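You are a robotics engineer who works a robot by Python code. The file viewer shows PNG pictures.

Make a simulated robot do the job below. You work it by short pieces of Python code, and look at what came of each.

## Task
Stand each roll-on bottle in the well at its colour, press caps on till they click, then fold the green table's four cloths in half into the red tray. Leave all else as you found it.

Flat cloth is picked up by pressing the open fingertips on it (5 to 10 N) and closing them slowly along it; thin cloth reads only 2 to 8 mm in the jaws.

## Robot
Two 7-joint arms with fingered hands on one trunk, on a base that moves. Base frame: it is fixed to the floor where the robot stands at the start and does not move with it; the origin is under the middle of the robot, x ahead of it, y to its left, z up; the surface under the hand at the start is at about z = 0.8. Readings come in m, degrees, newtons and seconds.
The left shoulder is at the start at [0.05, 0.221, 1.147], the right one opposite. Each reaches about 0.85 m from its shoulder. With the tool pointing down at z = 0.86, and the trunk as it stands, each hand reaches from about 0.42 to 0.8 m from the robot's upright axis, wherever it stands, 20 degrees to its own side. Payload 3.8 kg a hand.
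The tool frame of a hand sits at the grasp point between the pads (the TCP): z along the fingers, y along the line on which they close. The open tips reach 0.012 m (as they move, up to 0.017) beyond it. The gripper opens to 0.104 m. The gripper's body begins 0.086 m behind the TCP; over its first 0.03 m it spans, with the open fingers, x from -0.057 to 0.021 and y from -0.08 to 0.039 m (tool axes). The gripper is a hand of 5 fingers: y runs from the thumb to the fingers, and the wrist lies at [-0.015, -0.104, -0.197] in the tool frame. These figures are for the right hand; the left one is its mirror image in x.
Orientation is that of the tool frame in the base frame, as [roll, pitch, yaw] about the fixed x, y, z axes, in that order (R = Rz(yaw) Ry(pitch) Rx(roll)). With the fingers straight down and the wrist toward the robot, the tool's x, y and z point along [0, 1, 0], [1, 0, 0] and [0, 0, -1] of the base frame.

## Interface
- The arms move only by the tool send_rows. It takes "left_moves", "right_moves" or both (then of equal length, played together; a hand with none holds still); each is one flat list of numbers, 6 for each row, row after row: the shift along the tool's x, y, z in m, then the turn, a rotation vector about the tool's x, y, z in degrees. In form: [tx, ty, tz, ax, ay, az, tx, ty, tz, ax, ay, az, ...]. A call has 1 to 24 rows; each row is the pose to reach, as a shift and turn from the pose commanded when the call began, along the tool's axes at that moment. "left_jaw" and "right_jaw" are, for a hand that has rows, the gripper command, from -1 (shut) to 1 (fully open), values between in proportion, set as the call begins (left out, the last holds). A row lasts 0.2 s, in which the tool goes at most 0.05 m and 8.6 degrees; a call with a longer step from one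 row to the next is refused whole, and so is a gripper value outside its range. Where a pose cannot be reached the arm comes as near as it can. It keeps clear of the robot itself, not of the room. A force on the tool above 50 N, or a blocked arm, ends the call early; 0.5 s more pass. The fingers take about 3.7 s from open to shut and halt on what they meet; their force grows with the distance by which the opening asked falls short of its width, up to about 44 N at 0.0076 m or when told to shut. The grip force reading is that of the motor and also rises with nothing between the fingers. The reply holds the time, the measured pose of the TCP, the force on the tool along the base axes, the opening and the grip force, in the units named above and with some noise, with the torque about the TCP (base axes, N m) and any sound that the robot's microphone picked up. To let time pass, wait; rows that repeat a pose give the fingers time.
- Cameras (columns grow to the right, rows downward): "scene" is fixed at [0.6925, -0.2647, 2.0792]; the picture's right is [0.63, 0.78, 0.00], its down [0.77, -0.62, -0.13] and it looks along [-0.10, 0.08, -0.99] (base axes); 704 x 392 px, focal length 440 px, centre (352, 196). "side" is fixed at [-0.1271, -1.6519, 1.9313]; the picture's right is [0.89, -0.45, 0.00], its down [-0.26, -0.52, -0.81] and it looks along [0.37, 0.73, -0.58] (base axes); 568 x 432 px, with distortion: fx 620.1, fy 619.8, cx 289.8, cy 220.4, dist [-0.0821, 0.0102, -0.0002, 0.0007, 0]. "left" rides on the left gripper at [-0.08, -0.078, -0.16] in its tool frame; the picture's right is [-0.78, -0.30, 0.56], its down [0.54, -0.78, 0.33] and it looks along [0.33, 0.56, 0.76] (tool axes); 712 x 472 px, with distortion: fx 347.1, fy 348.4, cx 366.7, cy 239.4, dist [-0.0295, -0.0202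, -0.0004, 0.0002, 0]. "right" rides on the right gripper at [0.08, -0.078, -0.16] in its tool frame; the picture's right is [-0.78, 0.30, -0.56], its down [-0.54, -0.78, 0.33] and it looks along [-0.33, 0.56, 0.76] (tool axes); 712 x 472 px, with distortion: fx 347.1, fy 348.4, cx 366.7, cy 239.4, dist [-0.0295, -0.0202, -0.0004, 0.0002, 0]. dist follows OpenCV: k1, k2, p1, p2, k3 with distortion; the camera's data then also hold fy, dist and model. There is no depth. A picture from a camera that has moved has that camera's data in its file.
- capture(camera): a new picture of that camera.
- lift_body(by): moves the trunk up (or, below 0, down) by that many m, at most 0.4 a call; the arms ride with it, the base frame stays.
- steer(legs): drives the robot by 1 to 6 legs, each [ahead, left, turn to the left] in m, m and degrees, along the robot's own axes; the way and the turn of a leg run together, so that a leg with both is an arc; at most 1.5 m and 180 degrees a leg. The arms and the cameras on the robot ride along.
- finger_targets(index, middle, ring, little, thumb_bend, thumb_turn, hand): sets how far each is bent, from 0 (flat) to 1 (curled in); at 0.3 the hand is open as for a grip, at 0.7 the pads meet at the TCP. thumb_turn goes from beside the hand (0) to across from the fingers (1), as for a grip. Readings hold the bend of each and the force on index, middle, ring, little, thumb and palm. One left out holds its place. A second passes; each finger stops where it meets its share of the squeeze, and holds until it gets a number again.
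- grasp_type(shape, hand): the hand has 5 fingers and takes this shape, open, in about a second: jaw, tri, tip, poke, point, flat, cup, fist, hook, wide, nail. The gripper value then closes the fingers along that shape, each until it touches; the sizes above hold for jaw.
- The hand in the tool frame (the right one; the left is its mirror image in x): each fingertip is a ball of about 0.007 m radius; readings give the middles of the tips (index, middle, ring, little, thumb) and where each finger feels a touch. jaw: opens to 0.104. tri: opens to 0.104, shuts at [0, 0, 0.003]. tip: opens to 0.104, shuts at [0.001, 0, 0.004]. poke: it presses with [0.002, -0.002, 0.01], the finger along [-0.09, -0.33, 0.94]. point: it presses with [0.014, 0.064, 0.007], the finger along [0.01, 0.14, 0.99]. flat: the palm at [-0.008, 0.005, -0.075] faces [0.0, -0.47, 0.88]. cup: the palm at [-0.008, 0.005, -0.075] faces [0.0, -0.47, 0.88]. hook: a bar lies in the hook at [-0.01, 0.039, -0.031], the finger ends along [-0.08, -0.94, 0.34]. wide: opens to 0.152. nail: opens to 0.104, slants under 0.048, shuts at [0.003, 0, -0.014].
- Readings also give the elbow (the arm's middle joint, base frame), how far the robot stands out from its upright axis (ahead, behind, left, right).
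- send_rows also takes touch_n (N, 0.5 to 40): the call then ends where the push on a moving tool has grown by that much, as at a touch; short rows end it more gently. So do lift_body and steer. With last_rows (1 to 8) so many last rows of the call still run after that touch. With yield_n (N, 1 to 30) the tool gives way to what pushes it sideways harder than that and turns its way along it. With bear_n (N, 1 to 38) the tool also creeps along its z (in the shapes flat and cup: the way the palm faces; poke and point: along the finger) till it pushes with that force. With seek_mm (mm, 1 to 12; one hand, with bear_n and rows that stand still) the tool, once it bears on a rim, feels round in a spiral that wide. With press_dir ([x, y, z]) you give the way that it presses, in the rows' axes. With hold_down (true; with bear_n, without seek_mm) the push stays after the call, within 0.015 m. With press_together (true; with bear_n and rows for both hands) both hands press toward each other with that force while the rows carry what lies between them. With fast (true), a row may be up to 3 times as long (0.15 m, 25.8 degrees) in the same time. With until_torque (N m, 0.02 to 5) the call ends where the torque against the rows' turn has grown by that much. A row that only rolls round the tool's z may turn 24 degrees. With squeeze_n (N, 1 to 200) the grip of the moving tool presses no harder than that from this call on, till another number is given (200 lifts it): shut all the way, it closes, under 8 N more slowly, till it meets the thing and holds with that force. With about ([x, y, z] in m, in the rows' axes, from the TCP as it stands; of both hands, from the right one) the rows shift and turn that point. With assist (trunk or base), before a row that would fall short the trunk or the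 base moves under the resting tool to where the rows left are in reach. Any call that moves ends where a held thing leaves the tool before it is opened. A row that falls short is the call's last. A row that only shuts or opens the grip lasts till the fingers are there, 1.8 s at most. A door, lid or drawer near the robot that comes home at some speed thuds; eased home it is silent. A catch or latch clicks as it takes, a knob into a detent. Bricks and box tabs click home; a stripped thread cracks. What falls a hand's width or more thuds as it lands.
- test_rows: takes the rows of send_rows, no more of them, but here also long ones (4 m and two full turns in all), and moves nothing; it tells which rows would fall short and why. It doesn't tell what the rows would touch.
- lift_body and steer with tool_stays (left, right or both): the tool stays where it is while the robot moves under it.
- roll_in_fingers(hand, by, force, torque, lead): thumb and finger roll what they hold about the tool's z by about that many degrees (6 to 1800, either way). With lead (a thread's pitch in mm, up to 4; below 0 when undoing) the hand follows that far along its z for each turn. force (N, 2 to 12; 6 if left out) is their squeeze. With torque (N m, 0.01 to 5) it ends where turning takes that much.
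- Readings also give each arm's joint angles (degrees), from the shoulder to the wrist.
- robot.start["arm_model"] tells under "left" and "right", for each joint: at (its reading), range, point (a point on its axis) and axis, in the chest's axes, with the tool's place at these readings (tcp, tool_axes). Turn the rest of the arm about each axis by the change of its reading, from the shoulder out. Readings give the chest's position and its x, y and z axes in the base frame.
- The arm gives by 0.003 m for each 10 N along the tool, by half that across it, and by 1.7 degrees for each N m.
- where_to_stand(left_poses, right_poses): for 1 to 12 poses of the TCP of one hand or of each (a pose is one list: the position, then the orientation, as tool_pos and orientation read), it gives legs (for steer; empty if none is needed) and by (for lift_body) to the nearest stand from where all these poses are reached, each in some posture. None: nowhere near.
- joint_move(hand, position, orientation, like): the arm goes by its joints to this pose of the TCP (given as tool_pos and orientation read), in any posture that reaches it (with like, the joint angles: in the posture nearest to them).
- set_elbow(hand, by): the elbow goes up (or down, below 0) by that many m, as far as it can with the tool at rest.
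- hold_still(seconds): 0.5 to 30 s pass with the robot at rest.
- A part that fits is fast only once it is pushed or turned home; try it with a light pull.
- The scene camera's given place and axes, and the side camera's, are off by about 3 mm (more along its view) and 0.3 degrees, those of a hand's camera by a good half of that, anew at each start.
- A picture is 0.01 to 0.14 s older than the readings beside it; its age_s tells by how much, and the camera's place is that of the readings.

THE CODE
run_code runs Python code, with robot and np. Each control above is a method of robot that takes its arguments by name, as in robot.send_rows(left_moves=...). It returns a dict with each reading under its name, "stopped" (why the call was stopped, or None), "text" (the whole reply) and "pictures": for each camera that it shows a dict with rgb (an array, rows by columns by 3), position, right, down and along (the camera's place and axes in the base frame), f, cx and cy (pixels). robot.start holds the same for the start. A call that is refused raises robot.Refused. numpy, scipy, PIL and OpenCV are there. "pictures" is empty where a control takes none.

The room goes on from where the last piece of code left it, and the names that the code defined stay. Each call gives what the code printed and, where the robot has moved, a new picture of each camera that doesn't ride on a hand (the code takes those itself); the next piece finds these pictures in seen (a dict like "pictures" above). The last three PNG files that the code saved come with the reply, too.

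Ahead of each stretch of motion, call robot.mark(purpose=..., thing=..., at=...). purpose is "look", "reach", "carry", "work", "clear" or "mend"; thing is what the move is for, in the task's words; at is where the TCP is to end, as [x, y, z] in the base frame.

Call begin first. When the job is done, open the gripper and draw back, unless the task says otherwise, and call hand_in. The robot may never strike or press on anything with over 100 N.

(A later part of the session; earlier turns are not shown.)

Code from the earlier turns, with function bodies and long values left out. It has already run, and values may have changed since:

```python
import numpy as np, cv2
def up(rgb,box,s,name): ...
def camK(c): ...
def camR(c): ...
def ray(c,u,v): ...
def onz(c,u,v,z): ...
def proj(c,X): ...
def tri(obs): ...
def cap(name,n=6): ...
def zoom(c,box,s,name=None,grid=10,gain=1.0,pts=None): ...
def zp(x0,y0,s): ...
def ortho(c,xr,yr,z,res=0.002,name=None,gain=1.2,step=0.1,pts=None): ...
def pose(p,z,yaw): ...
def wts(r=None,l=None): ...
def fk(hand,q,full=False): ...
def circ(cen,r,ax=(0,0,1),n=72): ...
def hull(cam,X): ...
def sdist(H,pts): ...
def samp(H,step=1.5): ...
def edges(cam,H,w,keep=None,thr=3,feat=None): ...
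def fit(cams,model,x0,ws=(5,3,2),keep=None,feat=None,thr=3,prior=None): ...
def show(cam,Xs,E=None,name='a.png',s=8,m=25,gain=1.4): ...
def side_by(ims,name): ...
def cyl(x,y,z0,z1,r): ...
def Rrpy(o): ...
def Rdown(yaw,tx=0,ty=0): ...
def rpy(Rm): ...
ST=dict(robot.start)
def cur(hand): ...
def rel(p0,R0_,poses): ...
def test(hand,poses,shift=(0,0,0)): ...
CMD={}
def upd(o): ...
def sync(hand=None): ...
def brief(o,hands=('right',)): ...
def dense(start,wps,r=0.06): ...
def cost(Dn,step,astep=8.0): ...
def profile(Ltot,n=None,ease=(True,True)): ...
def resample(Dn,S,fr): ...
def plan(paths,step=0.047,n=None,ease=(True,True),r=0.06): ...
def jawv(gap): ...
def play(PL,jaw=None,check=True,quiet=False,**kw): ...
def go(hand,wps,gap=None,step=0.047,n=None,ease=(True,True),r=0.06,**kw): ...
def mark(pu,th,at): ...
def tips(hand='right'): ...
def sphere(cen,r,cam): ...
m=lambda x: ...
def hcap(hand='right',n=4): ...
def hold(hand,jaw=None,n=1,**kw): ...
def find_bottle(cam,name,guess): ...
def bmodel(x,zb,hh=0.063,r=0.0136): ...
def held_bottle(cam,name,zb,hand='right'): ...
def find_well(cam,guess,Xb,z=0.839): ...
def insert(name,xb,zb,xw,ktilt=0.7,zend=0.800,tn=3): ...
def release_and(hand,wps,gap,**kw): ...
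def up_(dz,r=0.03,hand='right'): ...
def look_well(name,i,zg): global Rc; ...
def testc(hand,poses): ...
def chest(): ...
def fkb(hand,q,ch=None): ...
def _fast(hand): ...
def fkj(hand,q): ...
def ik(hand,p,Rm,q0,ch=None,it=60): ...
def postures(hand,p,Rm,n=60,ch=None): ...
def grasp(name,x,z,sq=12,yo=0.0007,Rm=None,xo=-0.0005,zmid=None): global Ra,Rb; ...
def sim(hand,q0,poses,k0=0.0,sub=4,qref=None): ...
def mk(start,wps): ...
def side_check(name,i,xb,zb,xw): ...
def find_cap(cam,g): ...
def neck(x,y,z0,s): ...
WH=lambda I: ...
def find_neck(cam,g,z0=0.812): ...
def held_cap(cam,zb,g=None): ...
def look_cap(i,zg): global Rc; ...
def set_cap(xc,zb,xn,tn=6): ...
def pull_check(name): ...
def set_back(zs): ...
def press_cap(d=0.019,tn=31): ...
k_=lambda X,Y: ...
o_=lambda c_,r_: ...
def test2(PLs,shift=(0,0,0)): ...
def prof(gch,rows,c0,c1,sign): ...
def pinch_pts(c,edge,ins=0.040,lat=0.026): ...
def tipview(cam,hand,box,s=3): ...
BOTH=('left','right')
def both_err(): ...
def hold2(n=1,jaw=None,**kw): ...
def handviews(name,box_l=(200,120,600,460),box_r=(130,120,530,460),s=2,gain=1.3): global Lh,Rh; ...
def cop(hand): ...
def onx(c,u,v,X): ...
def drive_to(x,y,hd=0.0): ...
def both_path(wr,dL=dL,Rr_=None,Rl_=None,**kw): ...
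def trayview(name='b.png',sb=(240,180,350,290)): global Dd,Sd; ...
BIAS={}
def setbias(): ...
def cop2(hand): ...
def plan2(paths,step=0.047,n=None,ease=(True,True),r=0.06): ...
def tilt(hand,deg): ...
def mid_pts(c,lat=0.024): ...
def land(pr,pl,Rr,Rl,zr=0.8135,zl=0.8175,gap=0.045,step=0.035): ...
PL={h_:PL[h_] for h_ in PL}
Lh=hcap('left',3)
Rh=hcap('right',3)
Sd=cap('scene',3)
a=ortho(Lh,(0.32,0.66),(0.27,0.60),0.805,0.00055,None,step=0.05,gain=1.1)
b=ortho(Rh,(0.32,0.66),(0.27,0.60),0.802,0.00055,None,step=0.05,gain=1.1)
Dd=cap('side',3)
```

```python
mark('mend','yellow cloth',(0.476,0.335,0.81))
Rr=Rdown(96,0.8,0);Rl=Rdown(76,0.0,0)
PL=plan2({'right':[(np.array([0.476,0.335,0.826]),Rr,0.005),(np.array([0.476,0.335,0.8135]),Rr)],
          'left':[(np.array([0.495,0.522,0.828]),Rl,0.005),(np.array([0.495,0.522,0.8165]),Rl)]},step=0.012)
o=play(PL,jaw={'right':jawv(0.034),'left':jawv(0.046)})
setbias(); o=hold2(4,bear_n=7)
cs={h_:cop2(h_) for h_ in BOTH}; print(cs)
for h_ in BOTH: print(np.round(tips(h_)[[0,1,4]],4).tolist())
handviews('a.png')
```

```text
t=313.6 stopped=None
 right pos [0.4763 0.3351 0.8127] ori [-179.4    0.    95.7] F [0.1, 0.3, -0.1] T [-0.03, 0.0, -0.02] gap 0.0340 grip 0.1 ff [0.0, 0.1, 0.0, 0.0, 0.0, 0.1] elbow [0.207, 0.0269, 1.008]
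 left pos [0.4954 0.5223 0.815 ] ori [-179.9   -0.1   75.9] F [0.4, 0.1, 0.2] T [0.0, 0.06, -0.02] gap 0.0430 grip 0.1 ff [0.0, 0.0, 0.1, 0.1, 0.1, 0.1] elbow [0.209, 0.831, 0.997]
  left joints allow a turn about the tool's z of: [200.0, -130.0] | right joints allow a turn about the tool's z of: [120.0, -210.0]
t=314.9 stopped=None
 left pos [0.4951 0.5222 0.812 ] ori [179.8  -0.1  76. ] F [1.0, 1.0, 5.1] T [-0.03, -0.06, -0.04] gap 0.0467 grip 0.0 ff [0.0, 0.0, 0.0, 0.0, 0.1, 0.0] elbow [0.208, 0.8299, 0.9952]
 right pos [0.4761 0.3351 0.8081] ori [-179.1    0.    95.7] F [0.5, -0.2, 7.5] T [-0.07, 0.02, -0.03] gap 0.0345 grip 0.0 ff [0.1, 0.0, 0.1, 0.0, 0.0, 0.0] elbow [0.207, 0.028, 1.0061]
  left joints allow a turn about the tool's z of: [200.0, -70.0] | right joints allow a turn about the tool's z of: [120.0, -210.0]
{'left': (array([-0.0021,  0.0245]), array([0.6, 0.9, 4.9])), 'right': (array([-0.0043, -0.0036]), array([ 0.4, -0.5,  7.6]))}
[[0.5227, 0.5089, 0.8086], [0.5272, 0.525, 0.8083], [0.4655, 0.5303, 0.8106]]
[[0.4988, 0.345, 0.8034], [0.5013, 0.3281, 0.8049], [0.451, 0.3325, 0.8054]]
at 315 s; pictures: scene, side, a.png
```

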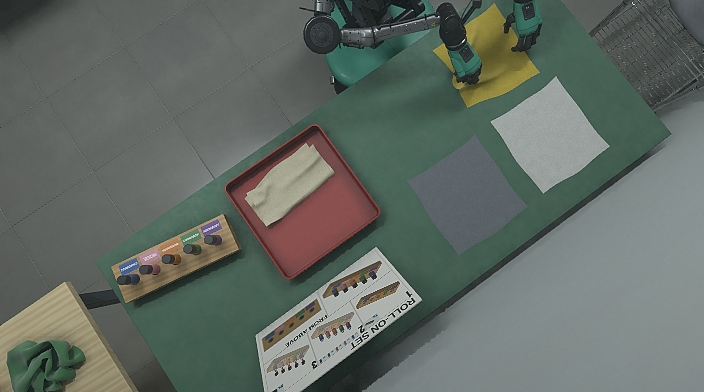

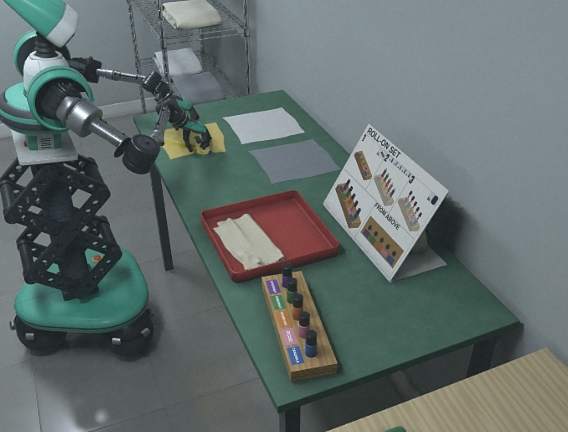

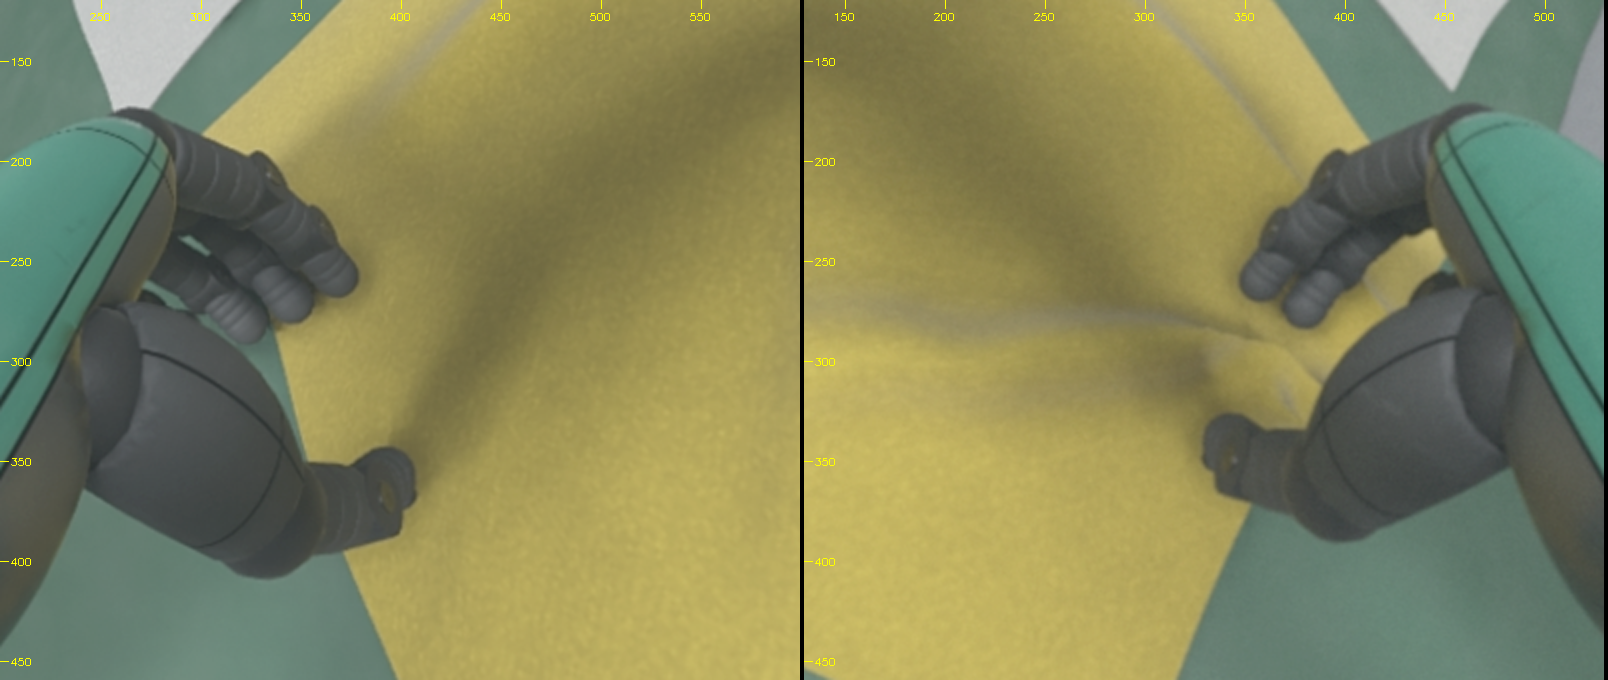

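```python
def balance(target=-0.004,tol=0.012,n=3):
    cs={h_:cop2(h_) for h_ in BOTH}
    if all(abs(c[0][1]-target)<tol and c[1][2]>4.5 for c in cs.values()): return True
    PL={h_:[tilt(h_,float(np.clip(-(cs[h_][0][1]-target)/0.03,-1.3,1.3))) if abs(cs[h_][0][1]-target)>0.007 else CMD[h_]]*n for h_ in BOTH}
    play(PL,check=False,quiet=True,bear_n=7)
    cs={h_:cop2(h_) for h_ in BOTH}; print(cs)
    return all(abs(c[0][1]-target)<tol and c[1][2]>4.5 for c in cs.values())
def close2():
    o=hold2(2,jaw=jawv(0.012),bear_n=7,squeeze_n=200)
    for h_ in BOTH: print(h_,cop2(h_),np.round(ST[h_+'_fingertips'],4)[[0,1,4]].tolist())
    return o
if balance():
    o=close2()
handviews('a.png'); Sd=cap('scene',3); ortho(Sd,(0.32,0.66),(0.27,0.60),0.802,0.0005,'b.png',step=0.05);
```

```text
{'left': (array([ 0.0017, -0.0189]), array([0.4, 0.7, 6.9])), 'right': (array([-0.0035, -0.0003]), array([ 0. , -0.4,  7.4]))}
at 316 s; pictures: scene, side, a.png, b.png
```

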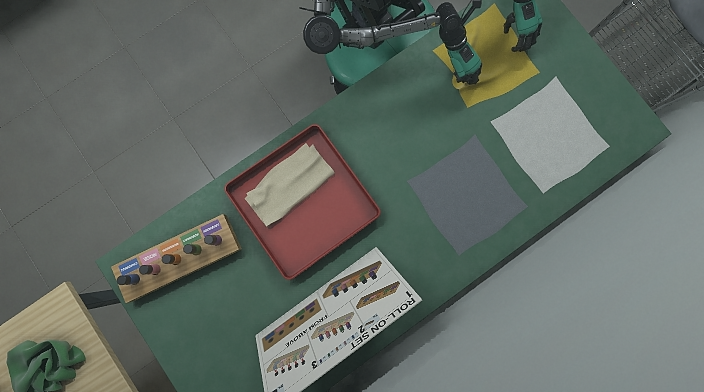

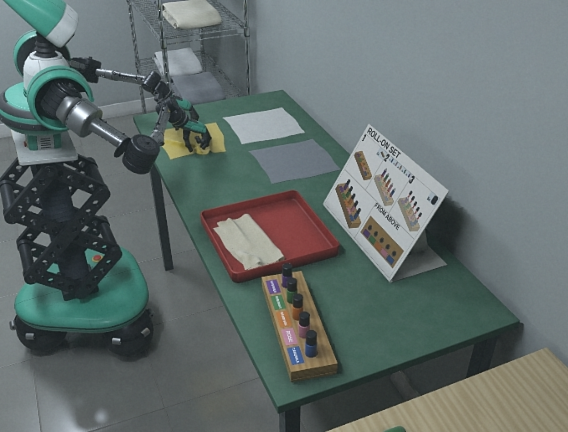

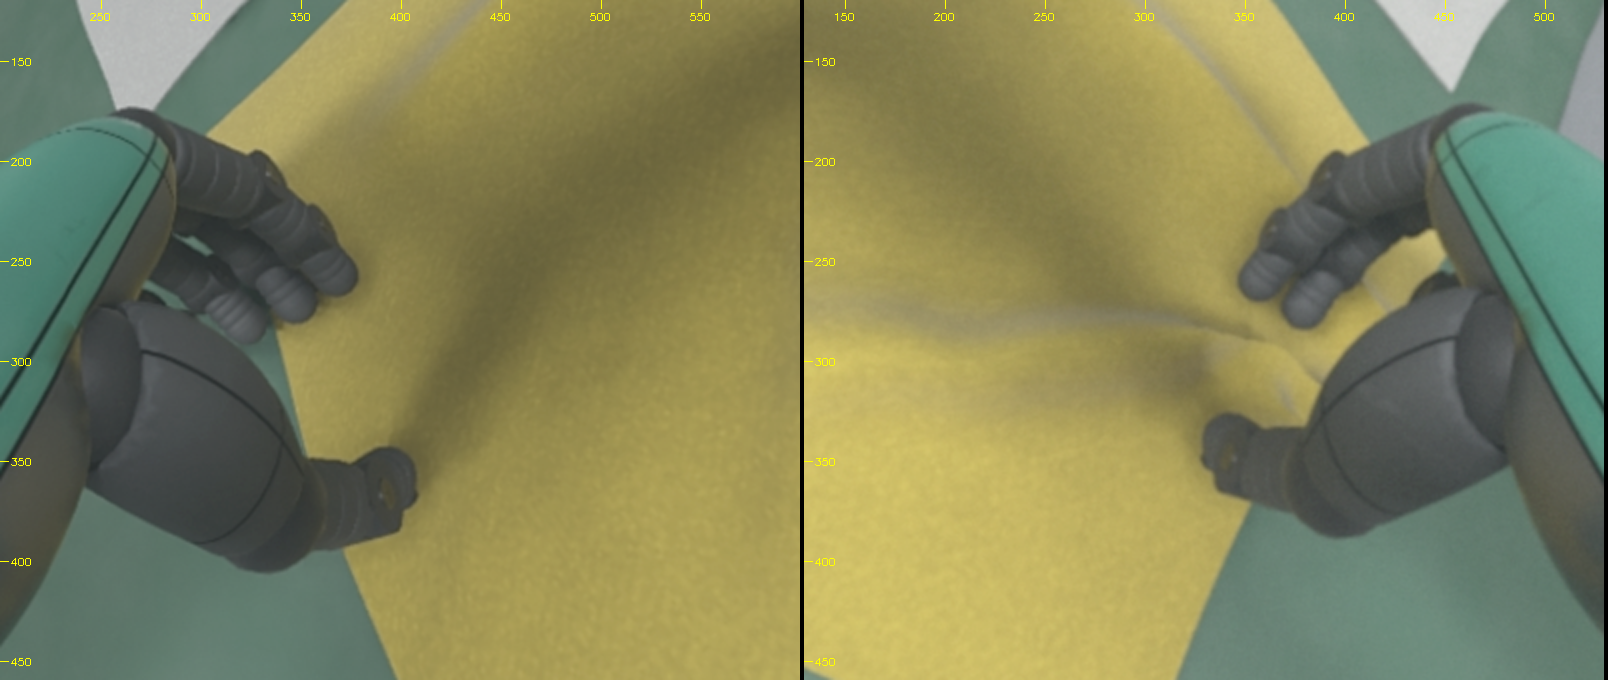

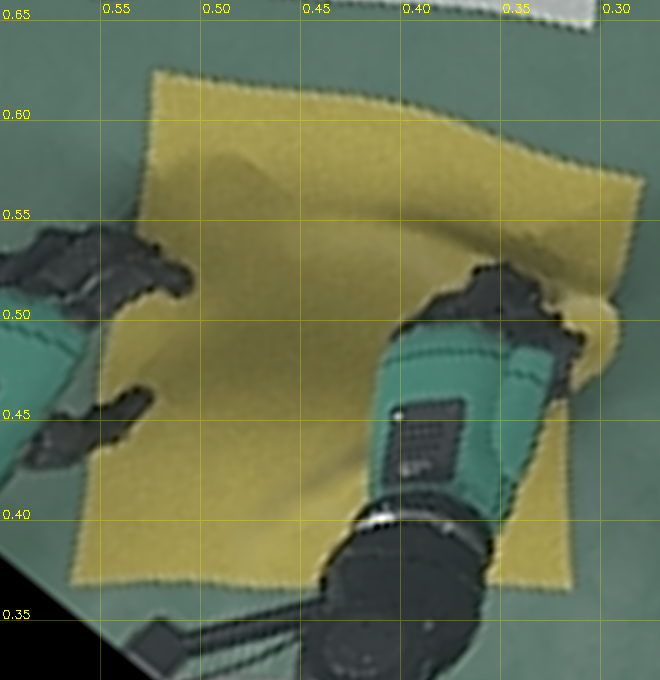

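```python
def balance(target=-0.003,tol=0.012,n=2,gain=0.046,bn=8):
    cs={h_:cop2(h_) for h_ in BOTH}
    if all(abs(c[0][1]-target)<tol and c[1][2]>4.5 for c in cs.values()): return True
    PL={h_:[tilt(h_,float(np.clip(-(cs[h_][0][1]-target)/gain,-1.3,1.3))) if abs(cs[h_][0][1]-target)>0.007 else CMD[h_]]*n for h_ in BOTH}
    play(PL,check=False,quiet=True,bear_n=bn)
    cs={h_:cop2(h_) for h_ in BOTH}; print(cs)
    return all(abs(c[0][1]-target)<tol and c[1][2]>4.5 for c in cs.values())
def close2(bn=8):
    o=hold2(1,jaw=jawv(0.012),bear_n=bn,squeeze_n=200)
    for h_ in BOTH: print(h_,cop2(h_),np.round(ST[h_+'_fingertips'],4)[[0,1,4]].tolist())
    return o
if balance():
    o=close2()
handviews('a.png'); Sd=cap('scene',3); ortho(Sd,(0.32,0.66),(0.27,0.60),0.802,0.0005,'b.png',step=0.05);
```

```text
{'left': (array([-0.0015, -0.0316]), array([0. , 0.6, 7.1])), 'right': (array([-0.0056,  0.0053]), array([-0.4, -1.2,  7.5]))}
at 317 s; pictures: scene, side, a.png, b.png
```

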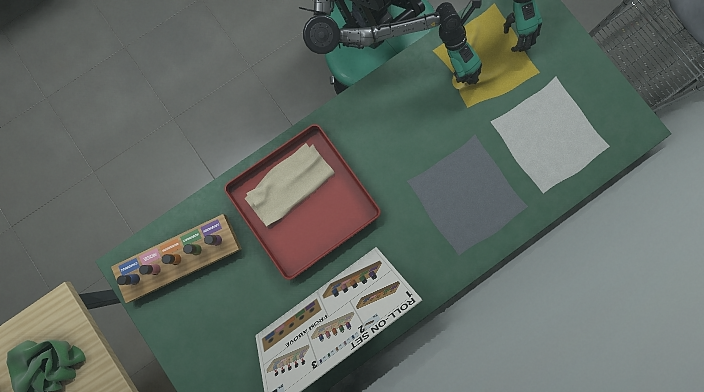

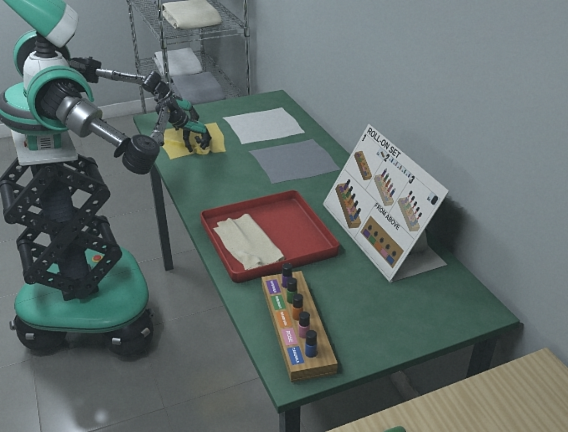

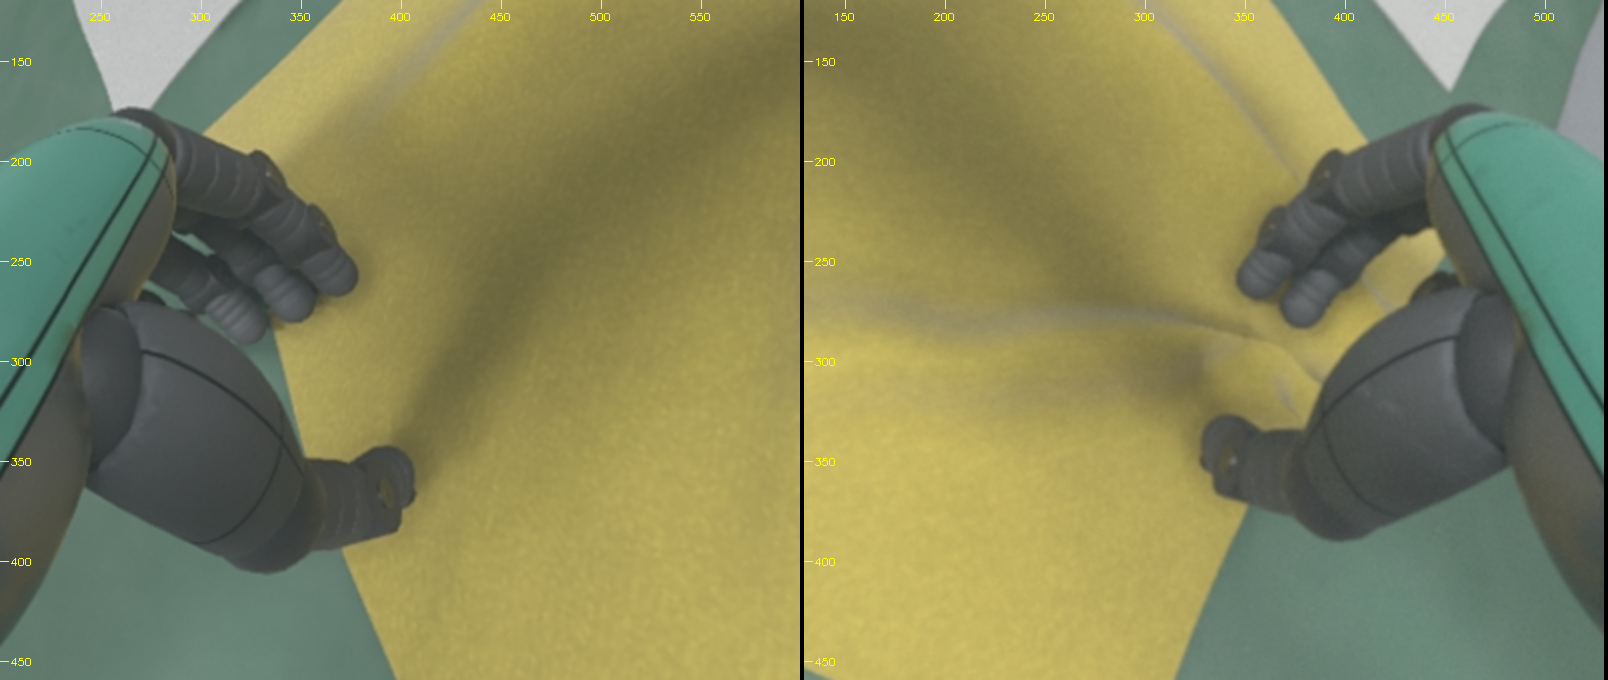

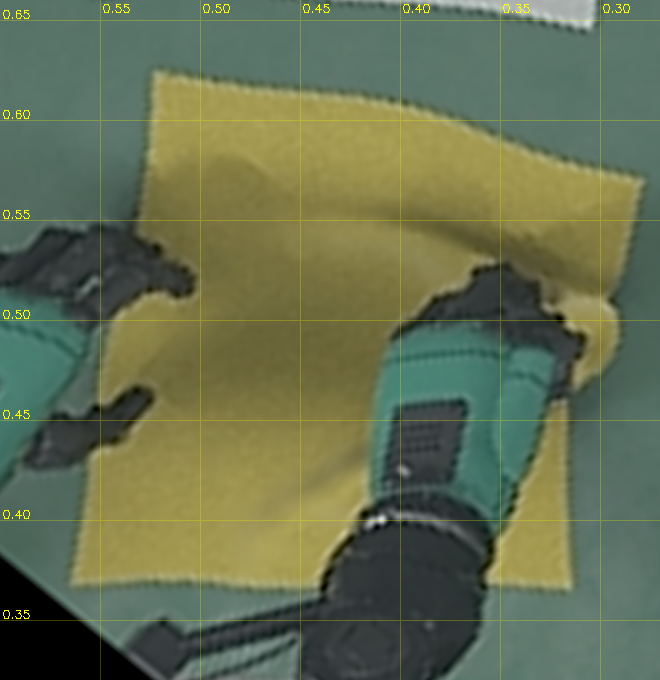

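```python
for h_ in BOTH: print(h_,ST[h_+'_orientation'],ST[h_+'_tool_pos'],ST[h_+'_force'],ST[h_+'_torque'],BIAS[h_],np.round(tips(h_)[[0,1,4]],4).tolist(),ST[h_+'_fingertips'])
```

```text
left [179.6, 0.0, 75.9] [0.4946, 0.5221, 0.8122] [0.4, 0.7, 7.3] [0.05, 0.28, -0.05] (array([0.4, 0.1, 0.2]), array([ 0.  ,  0.06, -0.02])) [[0.5222, 0.5088, 0.8089], [0.5267, 0.5249, 0.81], [0.4649, 0.5293, 0.8093]] [[-0.0062, 0.03, 0.0035], [0.0105, 0.0304, 0.0024], [0.0269, 0.0308, 0.0002], [0.0424, 0.0329, -0.0118], [-0.0003, -0.0306, 0.0027]]
right [-179.3, 0.0, 95.6] [0.4759, 0.3345, 0.8086] [-0.3, -0.9, 7.4] [-0.08, -0.04, -0.06] (array([ 0.1,  0.3, -0.1]), array([-0.03,  0.  , -0.02])) [[0.4982, 0.3457, 0.8041], [0.5007, 0.3291, 0.8049], [0.4508, 0.3319, 0.8058]] [[0.009, 0.0233, 0.0042], [-0.0078, 0.0242, 0.0034], [-0.0244, -0.0077, -0.0554], [-0.0371, -0.0087, -0.0614], [-0.0001, -0.0252, 0.0031]]
at 317 s; pictures: none, as the robot has not moved
```

```python
play({'left':[tilt('left',0.42)]*3,'right':[CMD['right']]*3},check=False,bear_n=8)
cs={h_:cop2(h_) for h_ in BOTH}; print(cs)
if all(-0.018<c[0][1]<0.012 for c in cs.values()):
    o=close2()
handviews('a.png'); Sd=cap('scene',3); ortho(Sd,(0.32,0.66),(0.27,0.60),0.802,0.0005,'b.png',step=0.05);
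```

```text
t=318.0 stopped=None
 left pos [0.495  0.5218 0.8122] ori [179.9  -0.2  75.8] F [0.9, -0.1, 6.1] T [0.05, 0.03, -0.11] gap 0.0457 grip 0.0 ff [0.0, 0.0, 0.0, 0.0, 0.0, 0.0] elbow [0.2082, 0.8301, 0.9949]
 right pos [0.4762 0.3355 0.8084] ori [-179.3    0.    95.8] F [-0.7, 0.4, 8.8] T [-0.07, -0.06, 0.0] gap 0.0355 grip 0.0 ff [0.0, 0.0, 0.0, 0.0, 0.1, 0.0] elbow [0.207, 0.028, 1.0061]
  left joints allow a turn about the tool's z of: [200.0, -70.0] | right joints allow a turn about the tool's z of: [120.0, -210.0]
{'left': (array([0.0096, 0.0019]), array([ 0.5, -0.2,  5.9])), 'right': (array([-0.0054,  0.0071]), array([-0.8,  0.1,  8.9]))}
t=319.6 stopped=stopped in row 1 (left hand): the held thing left the tool; the commanded pose is now the measured one
 left pos [0.4955 0.5231 0.8102] ori [-180.    -0.2   76. ] F [1.3, 1.5, 2.4] T [-0.02, 0.02, -0.01] gap 0.0095 grip 43.8 ff [0.1, 0.0, 0.0, 0.1, 0.0, 0.1] elbow [0.207, 0.8301, 0.9951]
 right pos [0.4775 0.3334 0.8082] ori [-179.6    0.    95.5] F [-0.6, -0.6, 4.4] T [-0.05, -0.03, -0.05] gap 0.0060 grip 34.8 ff [0.1, 0.0, 0.0, 0.1, 0.1, 0.0] elbow [0.2061, 0.0271, 1.006]
  left joints allow a turn about the tool's z of: [200.0, -70.0] | right joints allow a turn about the tool's z of: [120.0, -210.0]
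left (array([-0.0116,  0.0174]), array([0.9, 1.4, 2.2])) [[-0.0074, 0.0065, 0.0026], [0.0097, 0.0096, 0.0007], [0.001, 0.0032, -0.0028]]
right (array([-0.0032,  0.0079]), array([-0.7, -0.9,  4.5])) [[0.012, 0.0121, 0.0041], [-0.0098, 0.0032, -0.0005], [0.0043, 0.0, -0.0009]]
at 320 s; pictures: scene, side, a.png, b.png
```

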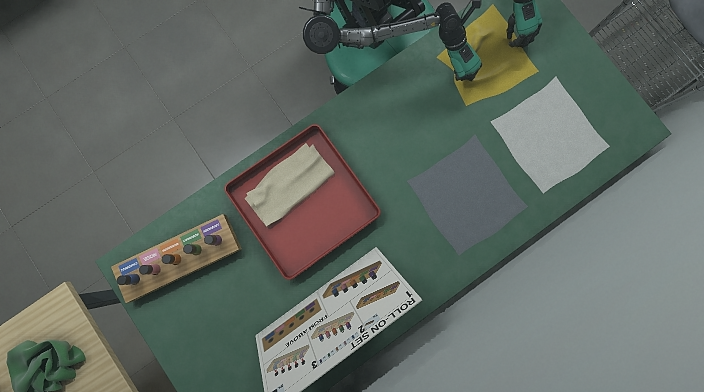

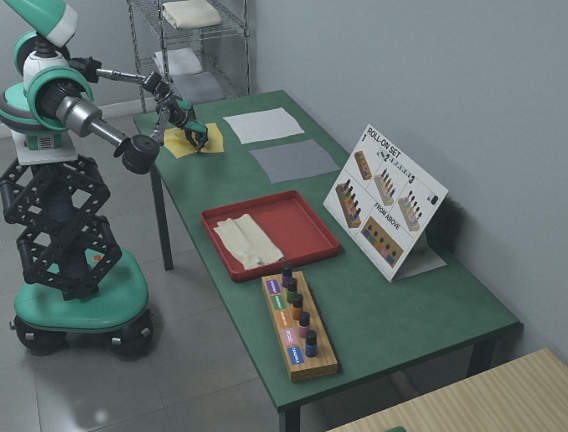

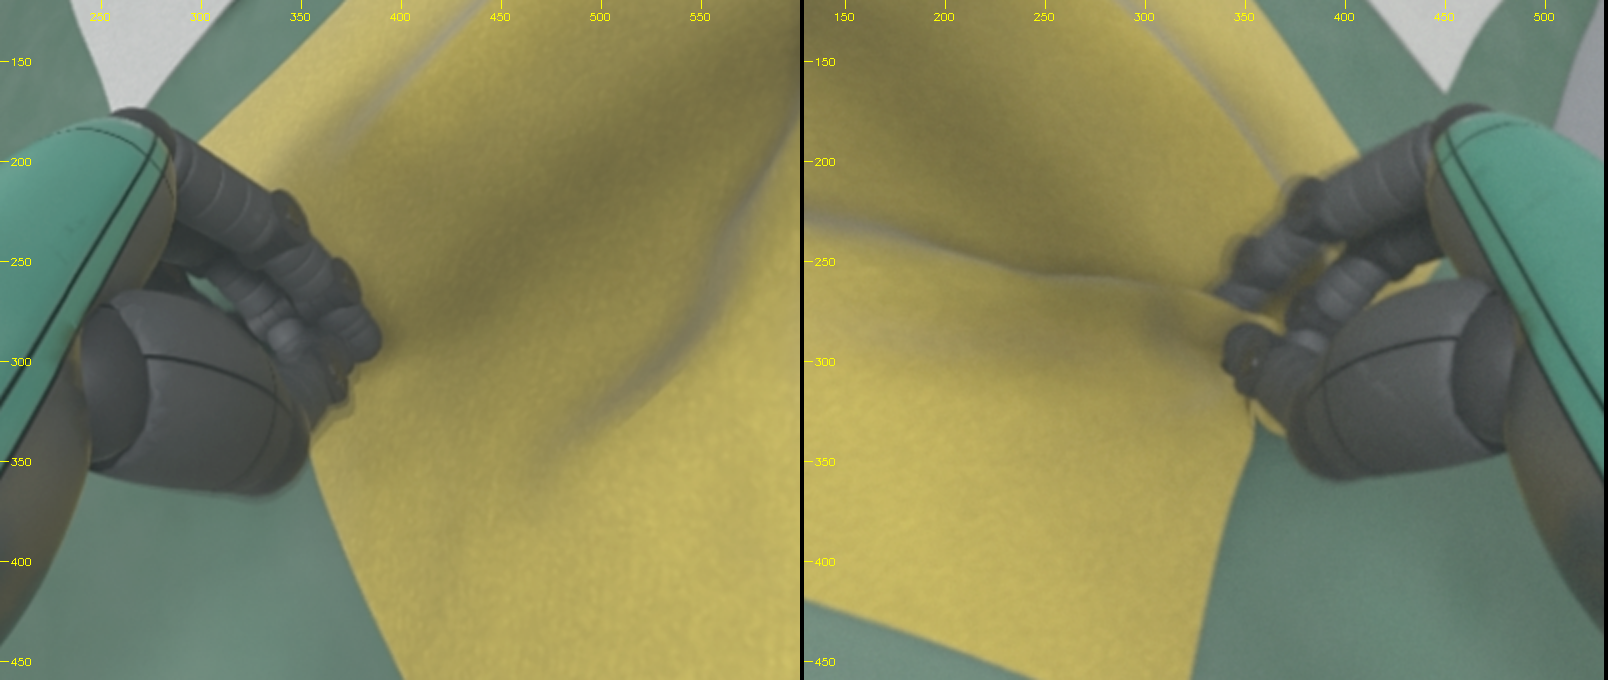

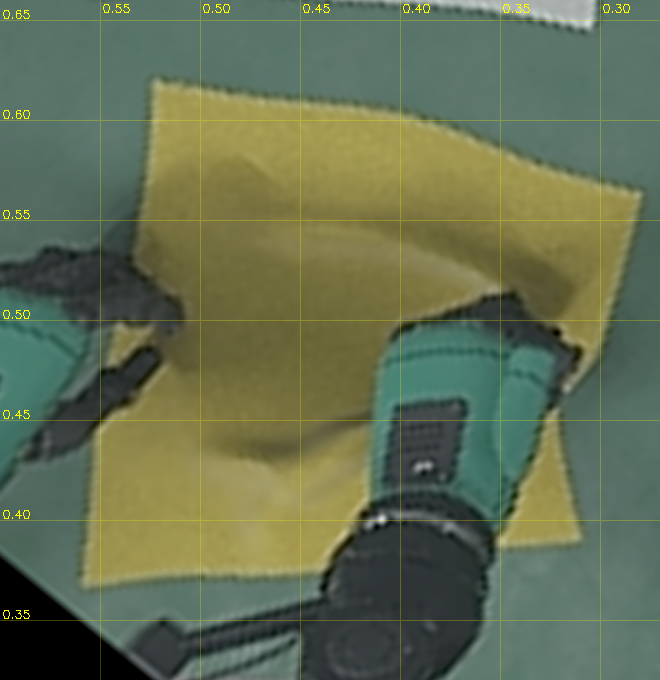

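```python
mark('mend','yellow cloth',(0.494,0.522,0.812))
Rl=Rdown(77,0.0,0)
PL={'left':[(np.array([0.495,0.523,0.820]),Rl),(np.array([0.4945,0.522,0.824]),Rl)]+[(np.array([0.494,0.522,0.824]),Rl)]*7+[(np.array([0.494,0.522,0.820]),Rl),(np.array([0.494,0.522,0.8165]),Rl)]}
PL['right']=[(CMD['right'][0]+[0,0,0.002],CMD['right'][1])]*len(PL['left'])
o=play(PL,jaw={'left':jawv(0.075),'right':-1},squeeze_n=15)
for h_ in BOTH: print(h_,np.round(ST[h_+'_fingertips'],4).tolist())
handviews('a.png'); Sd=cap('scene',3); ortho(Sd,(0.32,0.66),(0.27,0.60),0.802,0.0005,'b.png',step=0.05,pts=tips('left')[[0,1,2,4]]);
```

```text
t=322.8 stopped=None
 left pos [0.4933 0.5216 0.8154] ori [179.8  -0.1  76.9] F [0.4, 0.4, 0.0] T [-0.06, 0.04, -0.03] gap 0.0770 grip 0.1 ff [0.1, 0.0, 0.0, 0.0, 0.0, 0.0] elbow [0.2079, 0.83, 0.9953]
 right pos [0.4773 0.3341 0.8099] ori [-179.5   -0.1   95.6] F [-0.4, 1.8, 3.5] T [-0.04, -0.01, -0.03] gap 0.0003 grip 14.6 ff [0.1, 0.0, 0.0, 0.0, 0.1, 0.0] elbow [0.206, 0.0271, 1.007]
  left joints allow a turn about the tool's z of: [200.0, -130.0] | right joints allow a turn about the tool's z of: [120.0, -210.0]
left [[-0.0065, 0.0434, 0.0044], [0.0114, 0.0452, 0.0042], [0.0268, 0.0453, -0.0008], [0.0425, 0.0468, -0.0136], [0.0002, -0.0456, 0.0031]]
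right [[0.011, 0.0123, 0.0046], [-0.0088, 0.0007, 0.0009], [-0.0247, -0.005, -0.0655], [-0.0362, -0.005, -0.07], [0.005, -0.0012, 0.0007]]
at 323 s; pictures: scene, side, a.png, b.png
```

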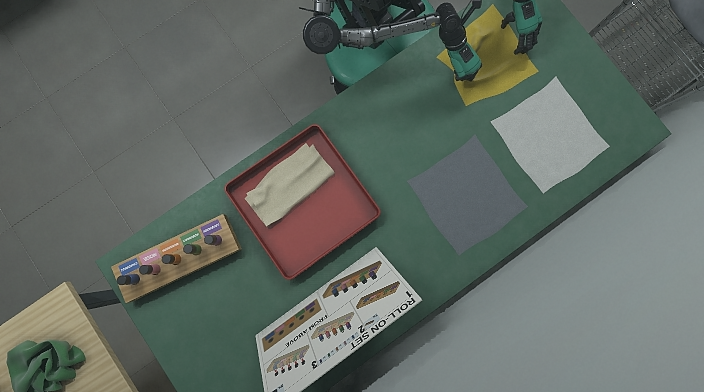

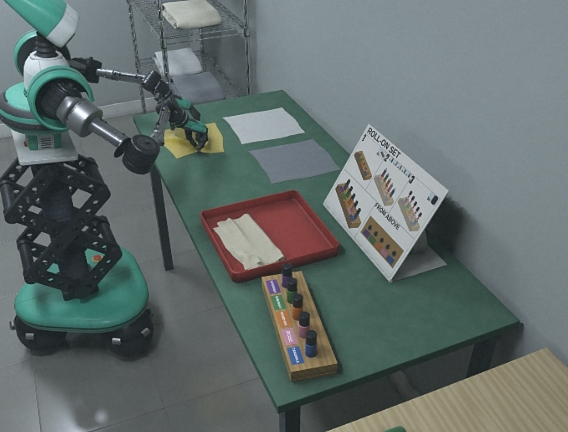

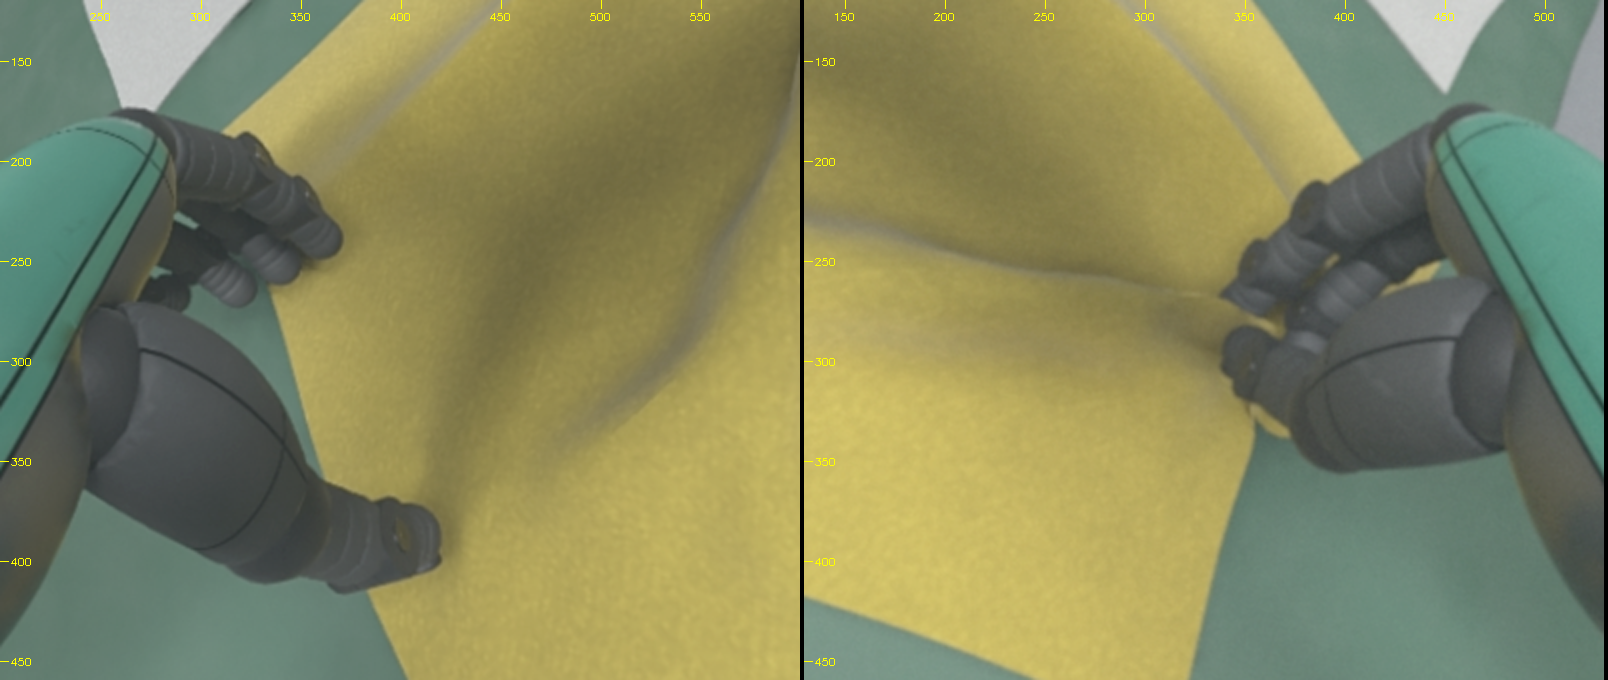

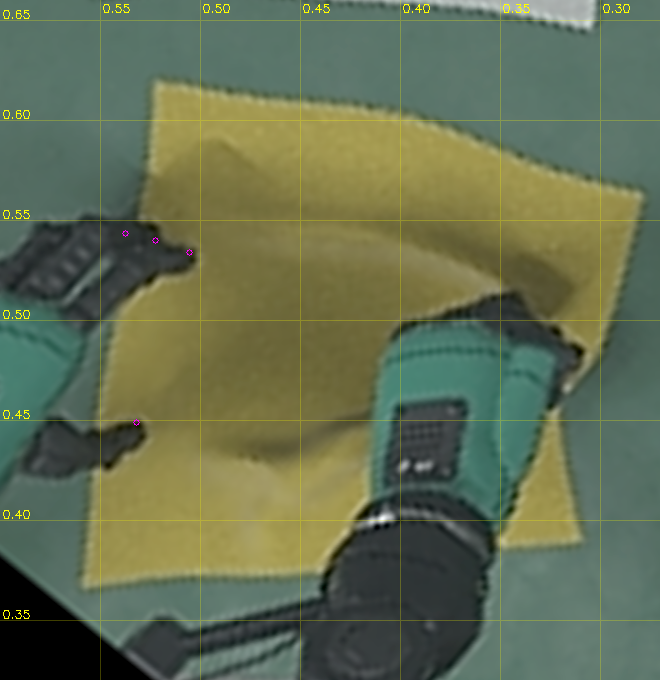

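```python
BIAS['left']=(np.array(ST['left_force']),np.array([-0.03,0.05,-0.03]))
o=hold('left',n=4,bear_n=8); c=cop2('left'); print(c)
if abs(c[0][1])>0.024:
    play({'left':[tilt('left',float(np.clip(-c[0][1]/0.075,-0.8,0.8)))]*3},check=False,bear_n=8,quiet=True); c=cop2('left'); print(c)
if abs(c[0][1])<0.03:
    o=hold('left',jaw=-1,n=8,bear_n=8,squeeze_n=18)
    print(cop2('left'),np.round(ST['left_fingertips'],4).tolist())
handviews('a.png'); Sd=cap('scene',3); ortho(Sd,(0.32,0.66),(0.27,0.60),0.802,0.0005,'b.png',step=0.05);
```

```text
t=324.1 stopped=None
 left pos [0.4945 0.5215 0.8115] ori [179.5  -0.2  77. ] F [-0.3, 1.3, 8.4] T [-0.02, -0.06, 0.05] gap 0.0740 grip 0.1 ff [0.0, 0.0, 0.0, 0.0, 0.0, 0.1] elbow [0.2069, 0.8291, 0.9932]
  left joints allow a turn about the tool's z of: [200.0, -70.0]
(array([0.0032, 0.0135]), array([-0.7,  0.9,  8.4]))
t=327.8 stopped=None
 left pos [0.4958 0.5204 0.8111] ori [179.4   0.1  76.9] F [1.8, -2.4, 9.2] T [-0.13, -0.06, -0.04] gap 0.0097 grip 17.6 ff [0.0, 0.0, 0.0, 0.0, 0.1, 0.0] elbow [0.2071, 0.829, 0.9923]
  left joints allow a turn about the tool's z of: [200.0, -70.0]
(array([-0.0053,  0.0119]), array([ 1.4, -2.8,  9.2])) [[-0.0057, 0.0035, 0.003], [0.0097, 0.0125, 0.0021], [0.0274, 0.006, 0.0004], [0.043, 0.0079, -0.0118], [-0.0005, -0.004, -0.001]]
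at 329 s; pictures: scene, side, a.png, b.png
```

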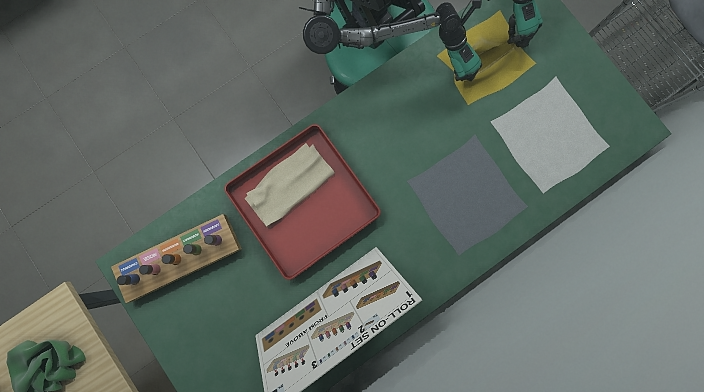

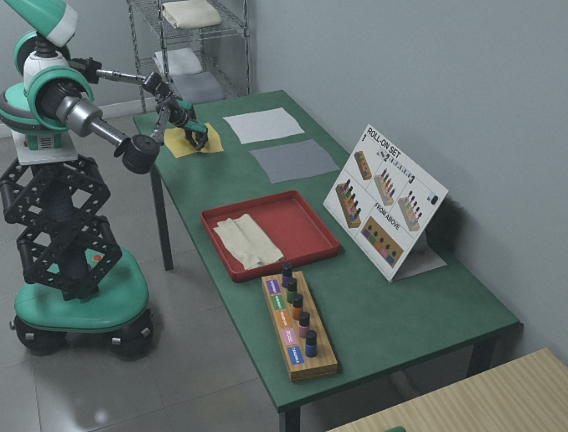

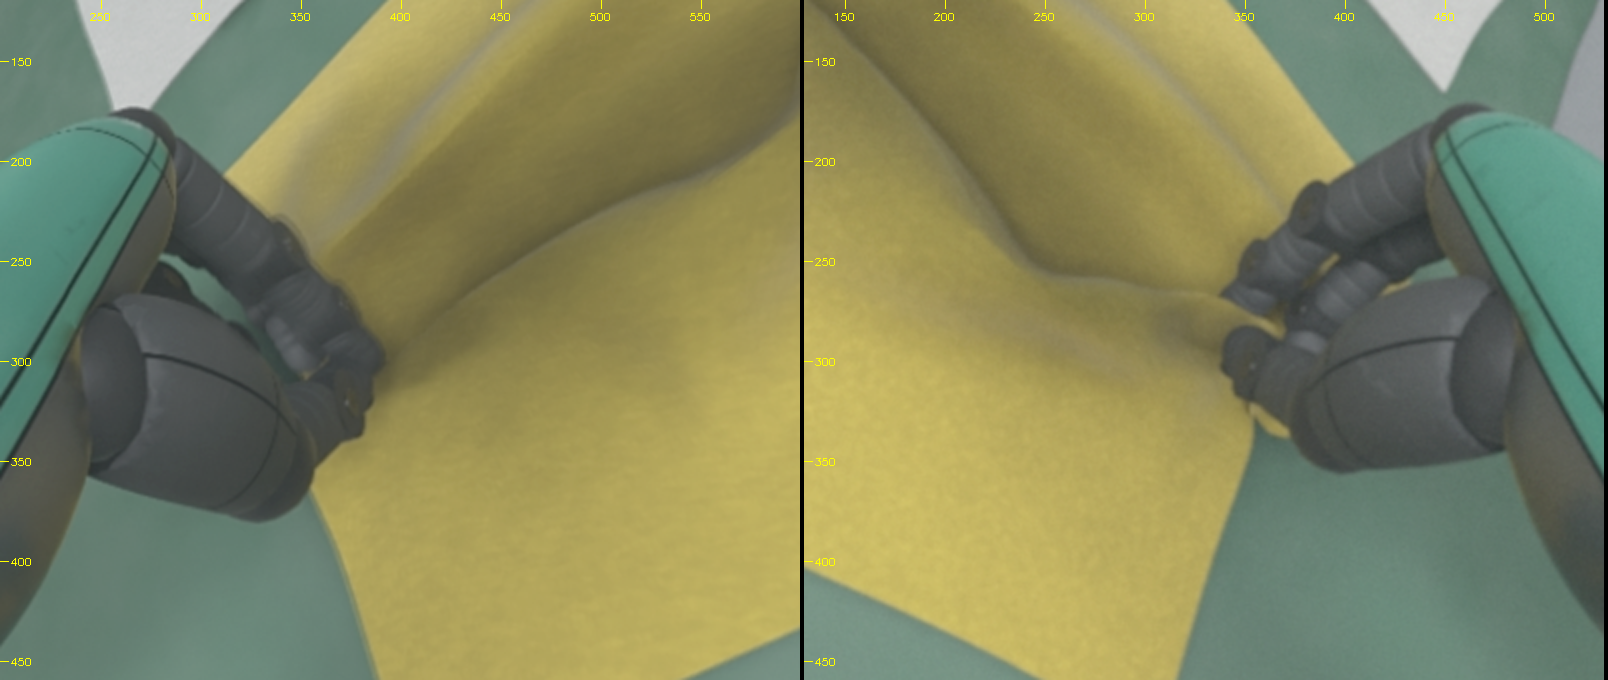

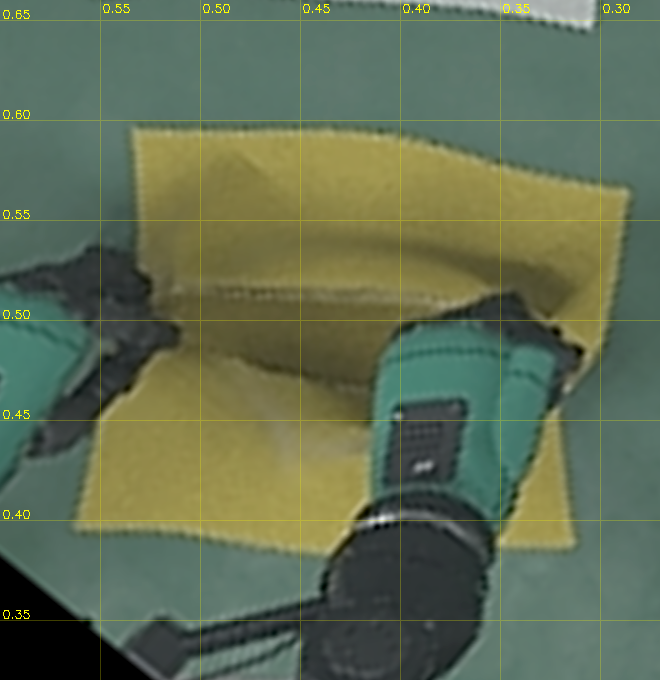

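```python
mark('carry','yellow cloth',(0.477,0.336,0.86))
Rr=Rdown(95.7,0.5,0);Rl=Rdown(77,0,0)
PL=plan2({'right':[(np.array([0.4775,0.336,0.858]),Rr)],'left':[(np.array([0.495,0.520,0.861]),Rl)]},step=0.014,ease=(True,False))
o=play(PL)
for h_ in BOTH: print(h_,np.round(ST[h_+'_fingertips'],4)[[0,1,4]].tolist())
Lh=hcap('left',2);Rh=hcap('right',2);Dd=cap('side',3)
side_by([zoom(Lh,(0,0,712,472),1.3,gain=1.2,grid=50),zoom(Rh,(0,0,712,472),1.3,gain=1.2,grid=50)],'a.png')
Sd=cap('scene',3); side_by([zoom(Dd,(155,100,235,170),11,gain=1.2),ortho(Sd,(0.32,0.66),(0.27,0.60),0.802,0.0005,None,step=0.05)],'b.png')
```

```text
t=330.1 stopped=None
 right pos [0.4781 0.3354 0.8562] ori [-179.4    0.    95.5] F [-0.1, 0.4, -0.3] T [-0.05, -0.02, -0.02] gap 0.0003 grip 15.2 ff [0.0, 0.0, 0.0, 0.0, 0.1, 0.1] elbow [0.2149, 0.026, 1.0191]
 left pos [0.4936 0.5205 0.8547] ori [-179.5   -0.2   76.9] F [0.1, 0.1, -0.1] T [-0.02, 0.01, -0.02] gap 0.0030 grip 17.4 ff [0.0, 0.0, 0.1, 0.0, 0.0, 0.0] elbow [0.2159, 0.829, 1.005]
  left joints allow a turn about the tool's z of: [200.0, -130.0] | right joints allow a turn about the tool's z of: [120.0, -210.0]
left [[-0.0051, 0.0005, 0.0035], [0.0109, 0.0093, 0.002], [0.0024, -0.0041, -0.0002]]
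right [[0.011, 0.0123, 0.0046], [-0.0088, 0.0007, 0.0009], [0.005, -0.0012, 0.0007]]
at 330 s; pictures: scene, side, a.png, b.png
```

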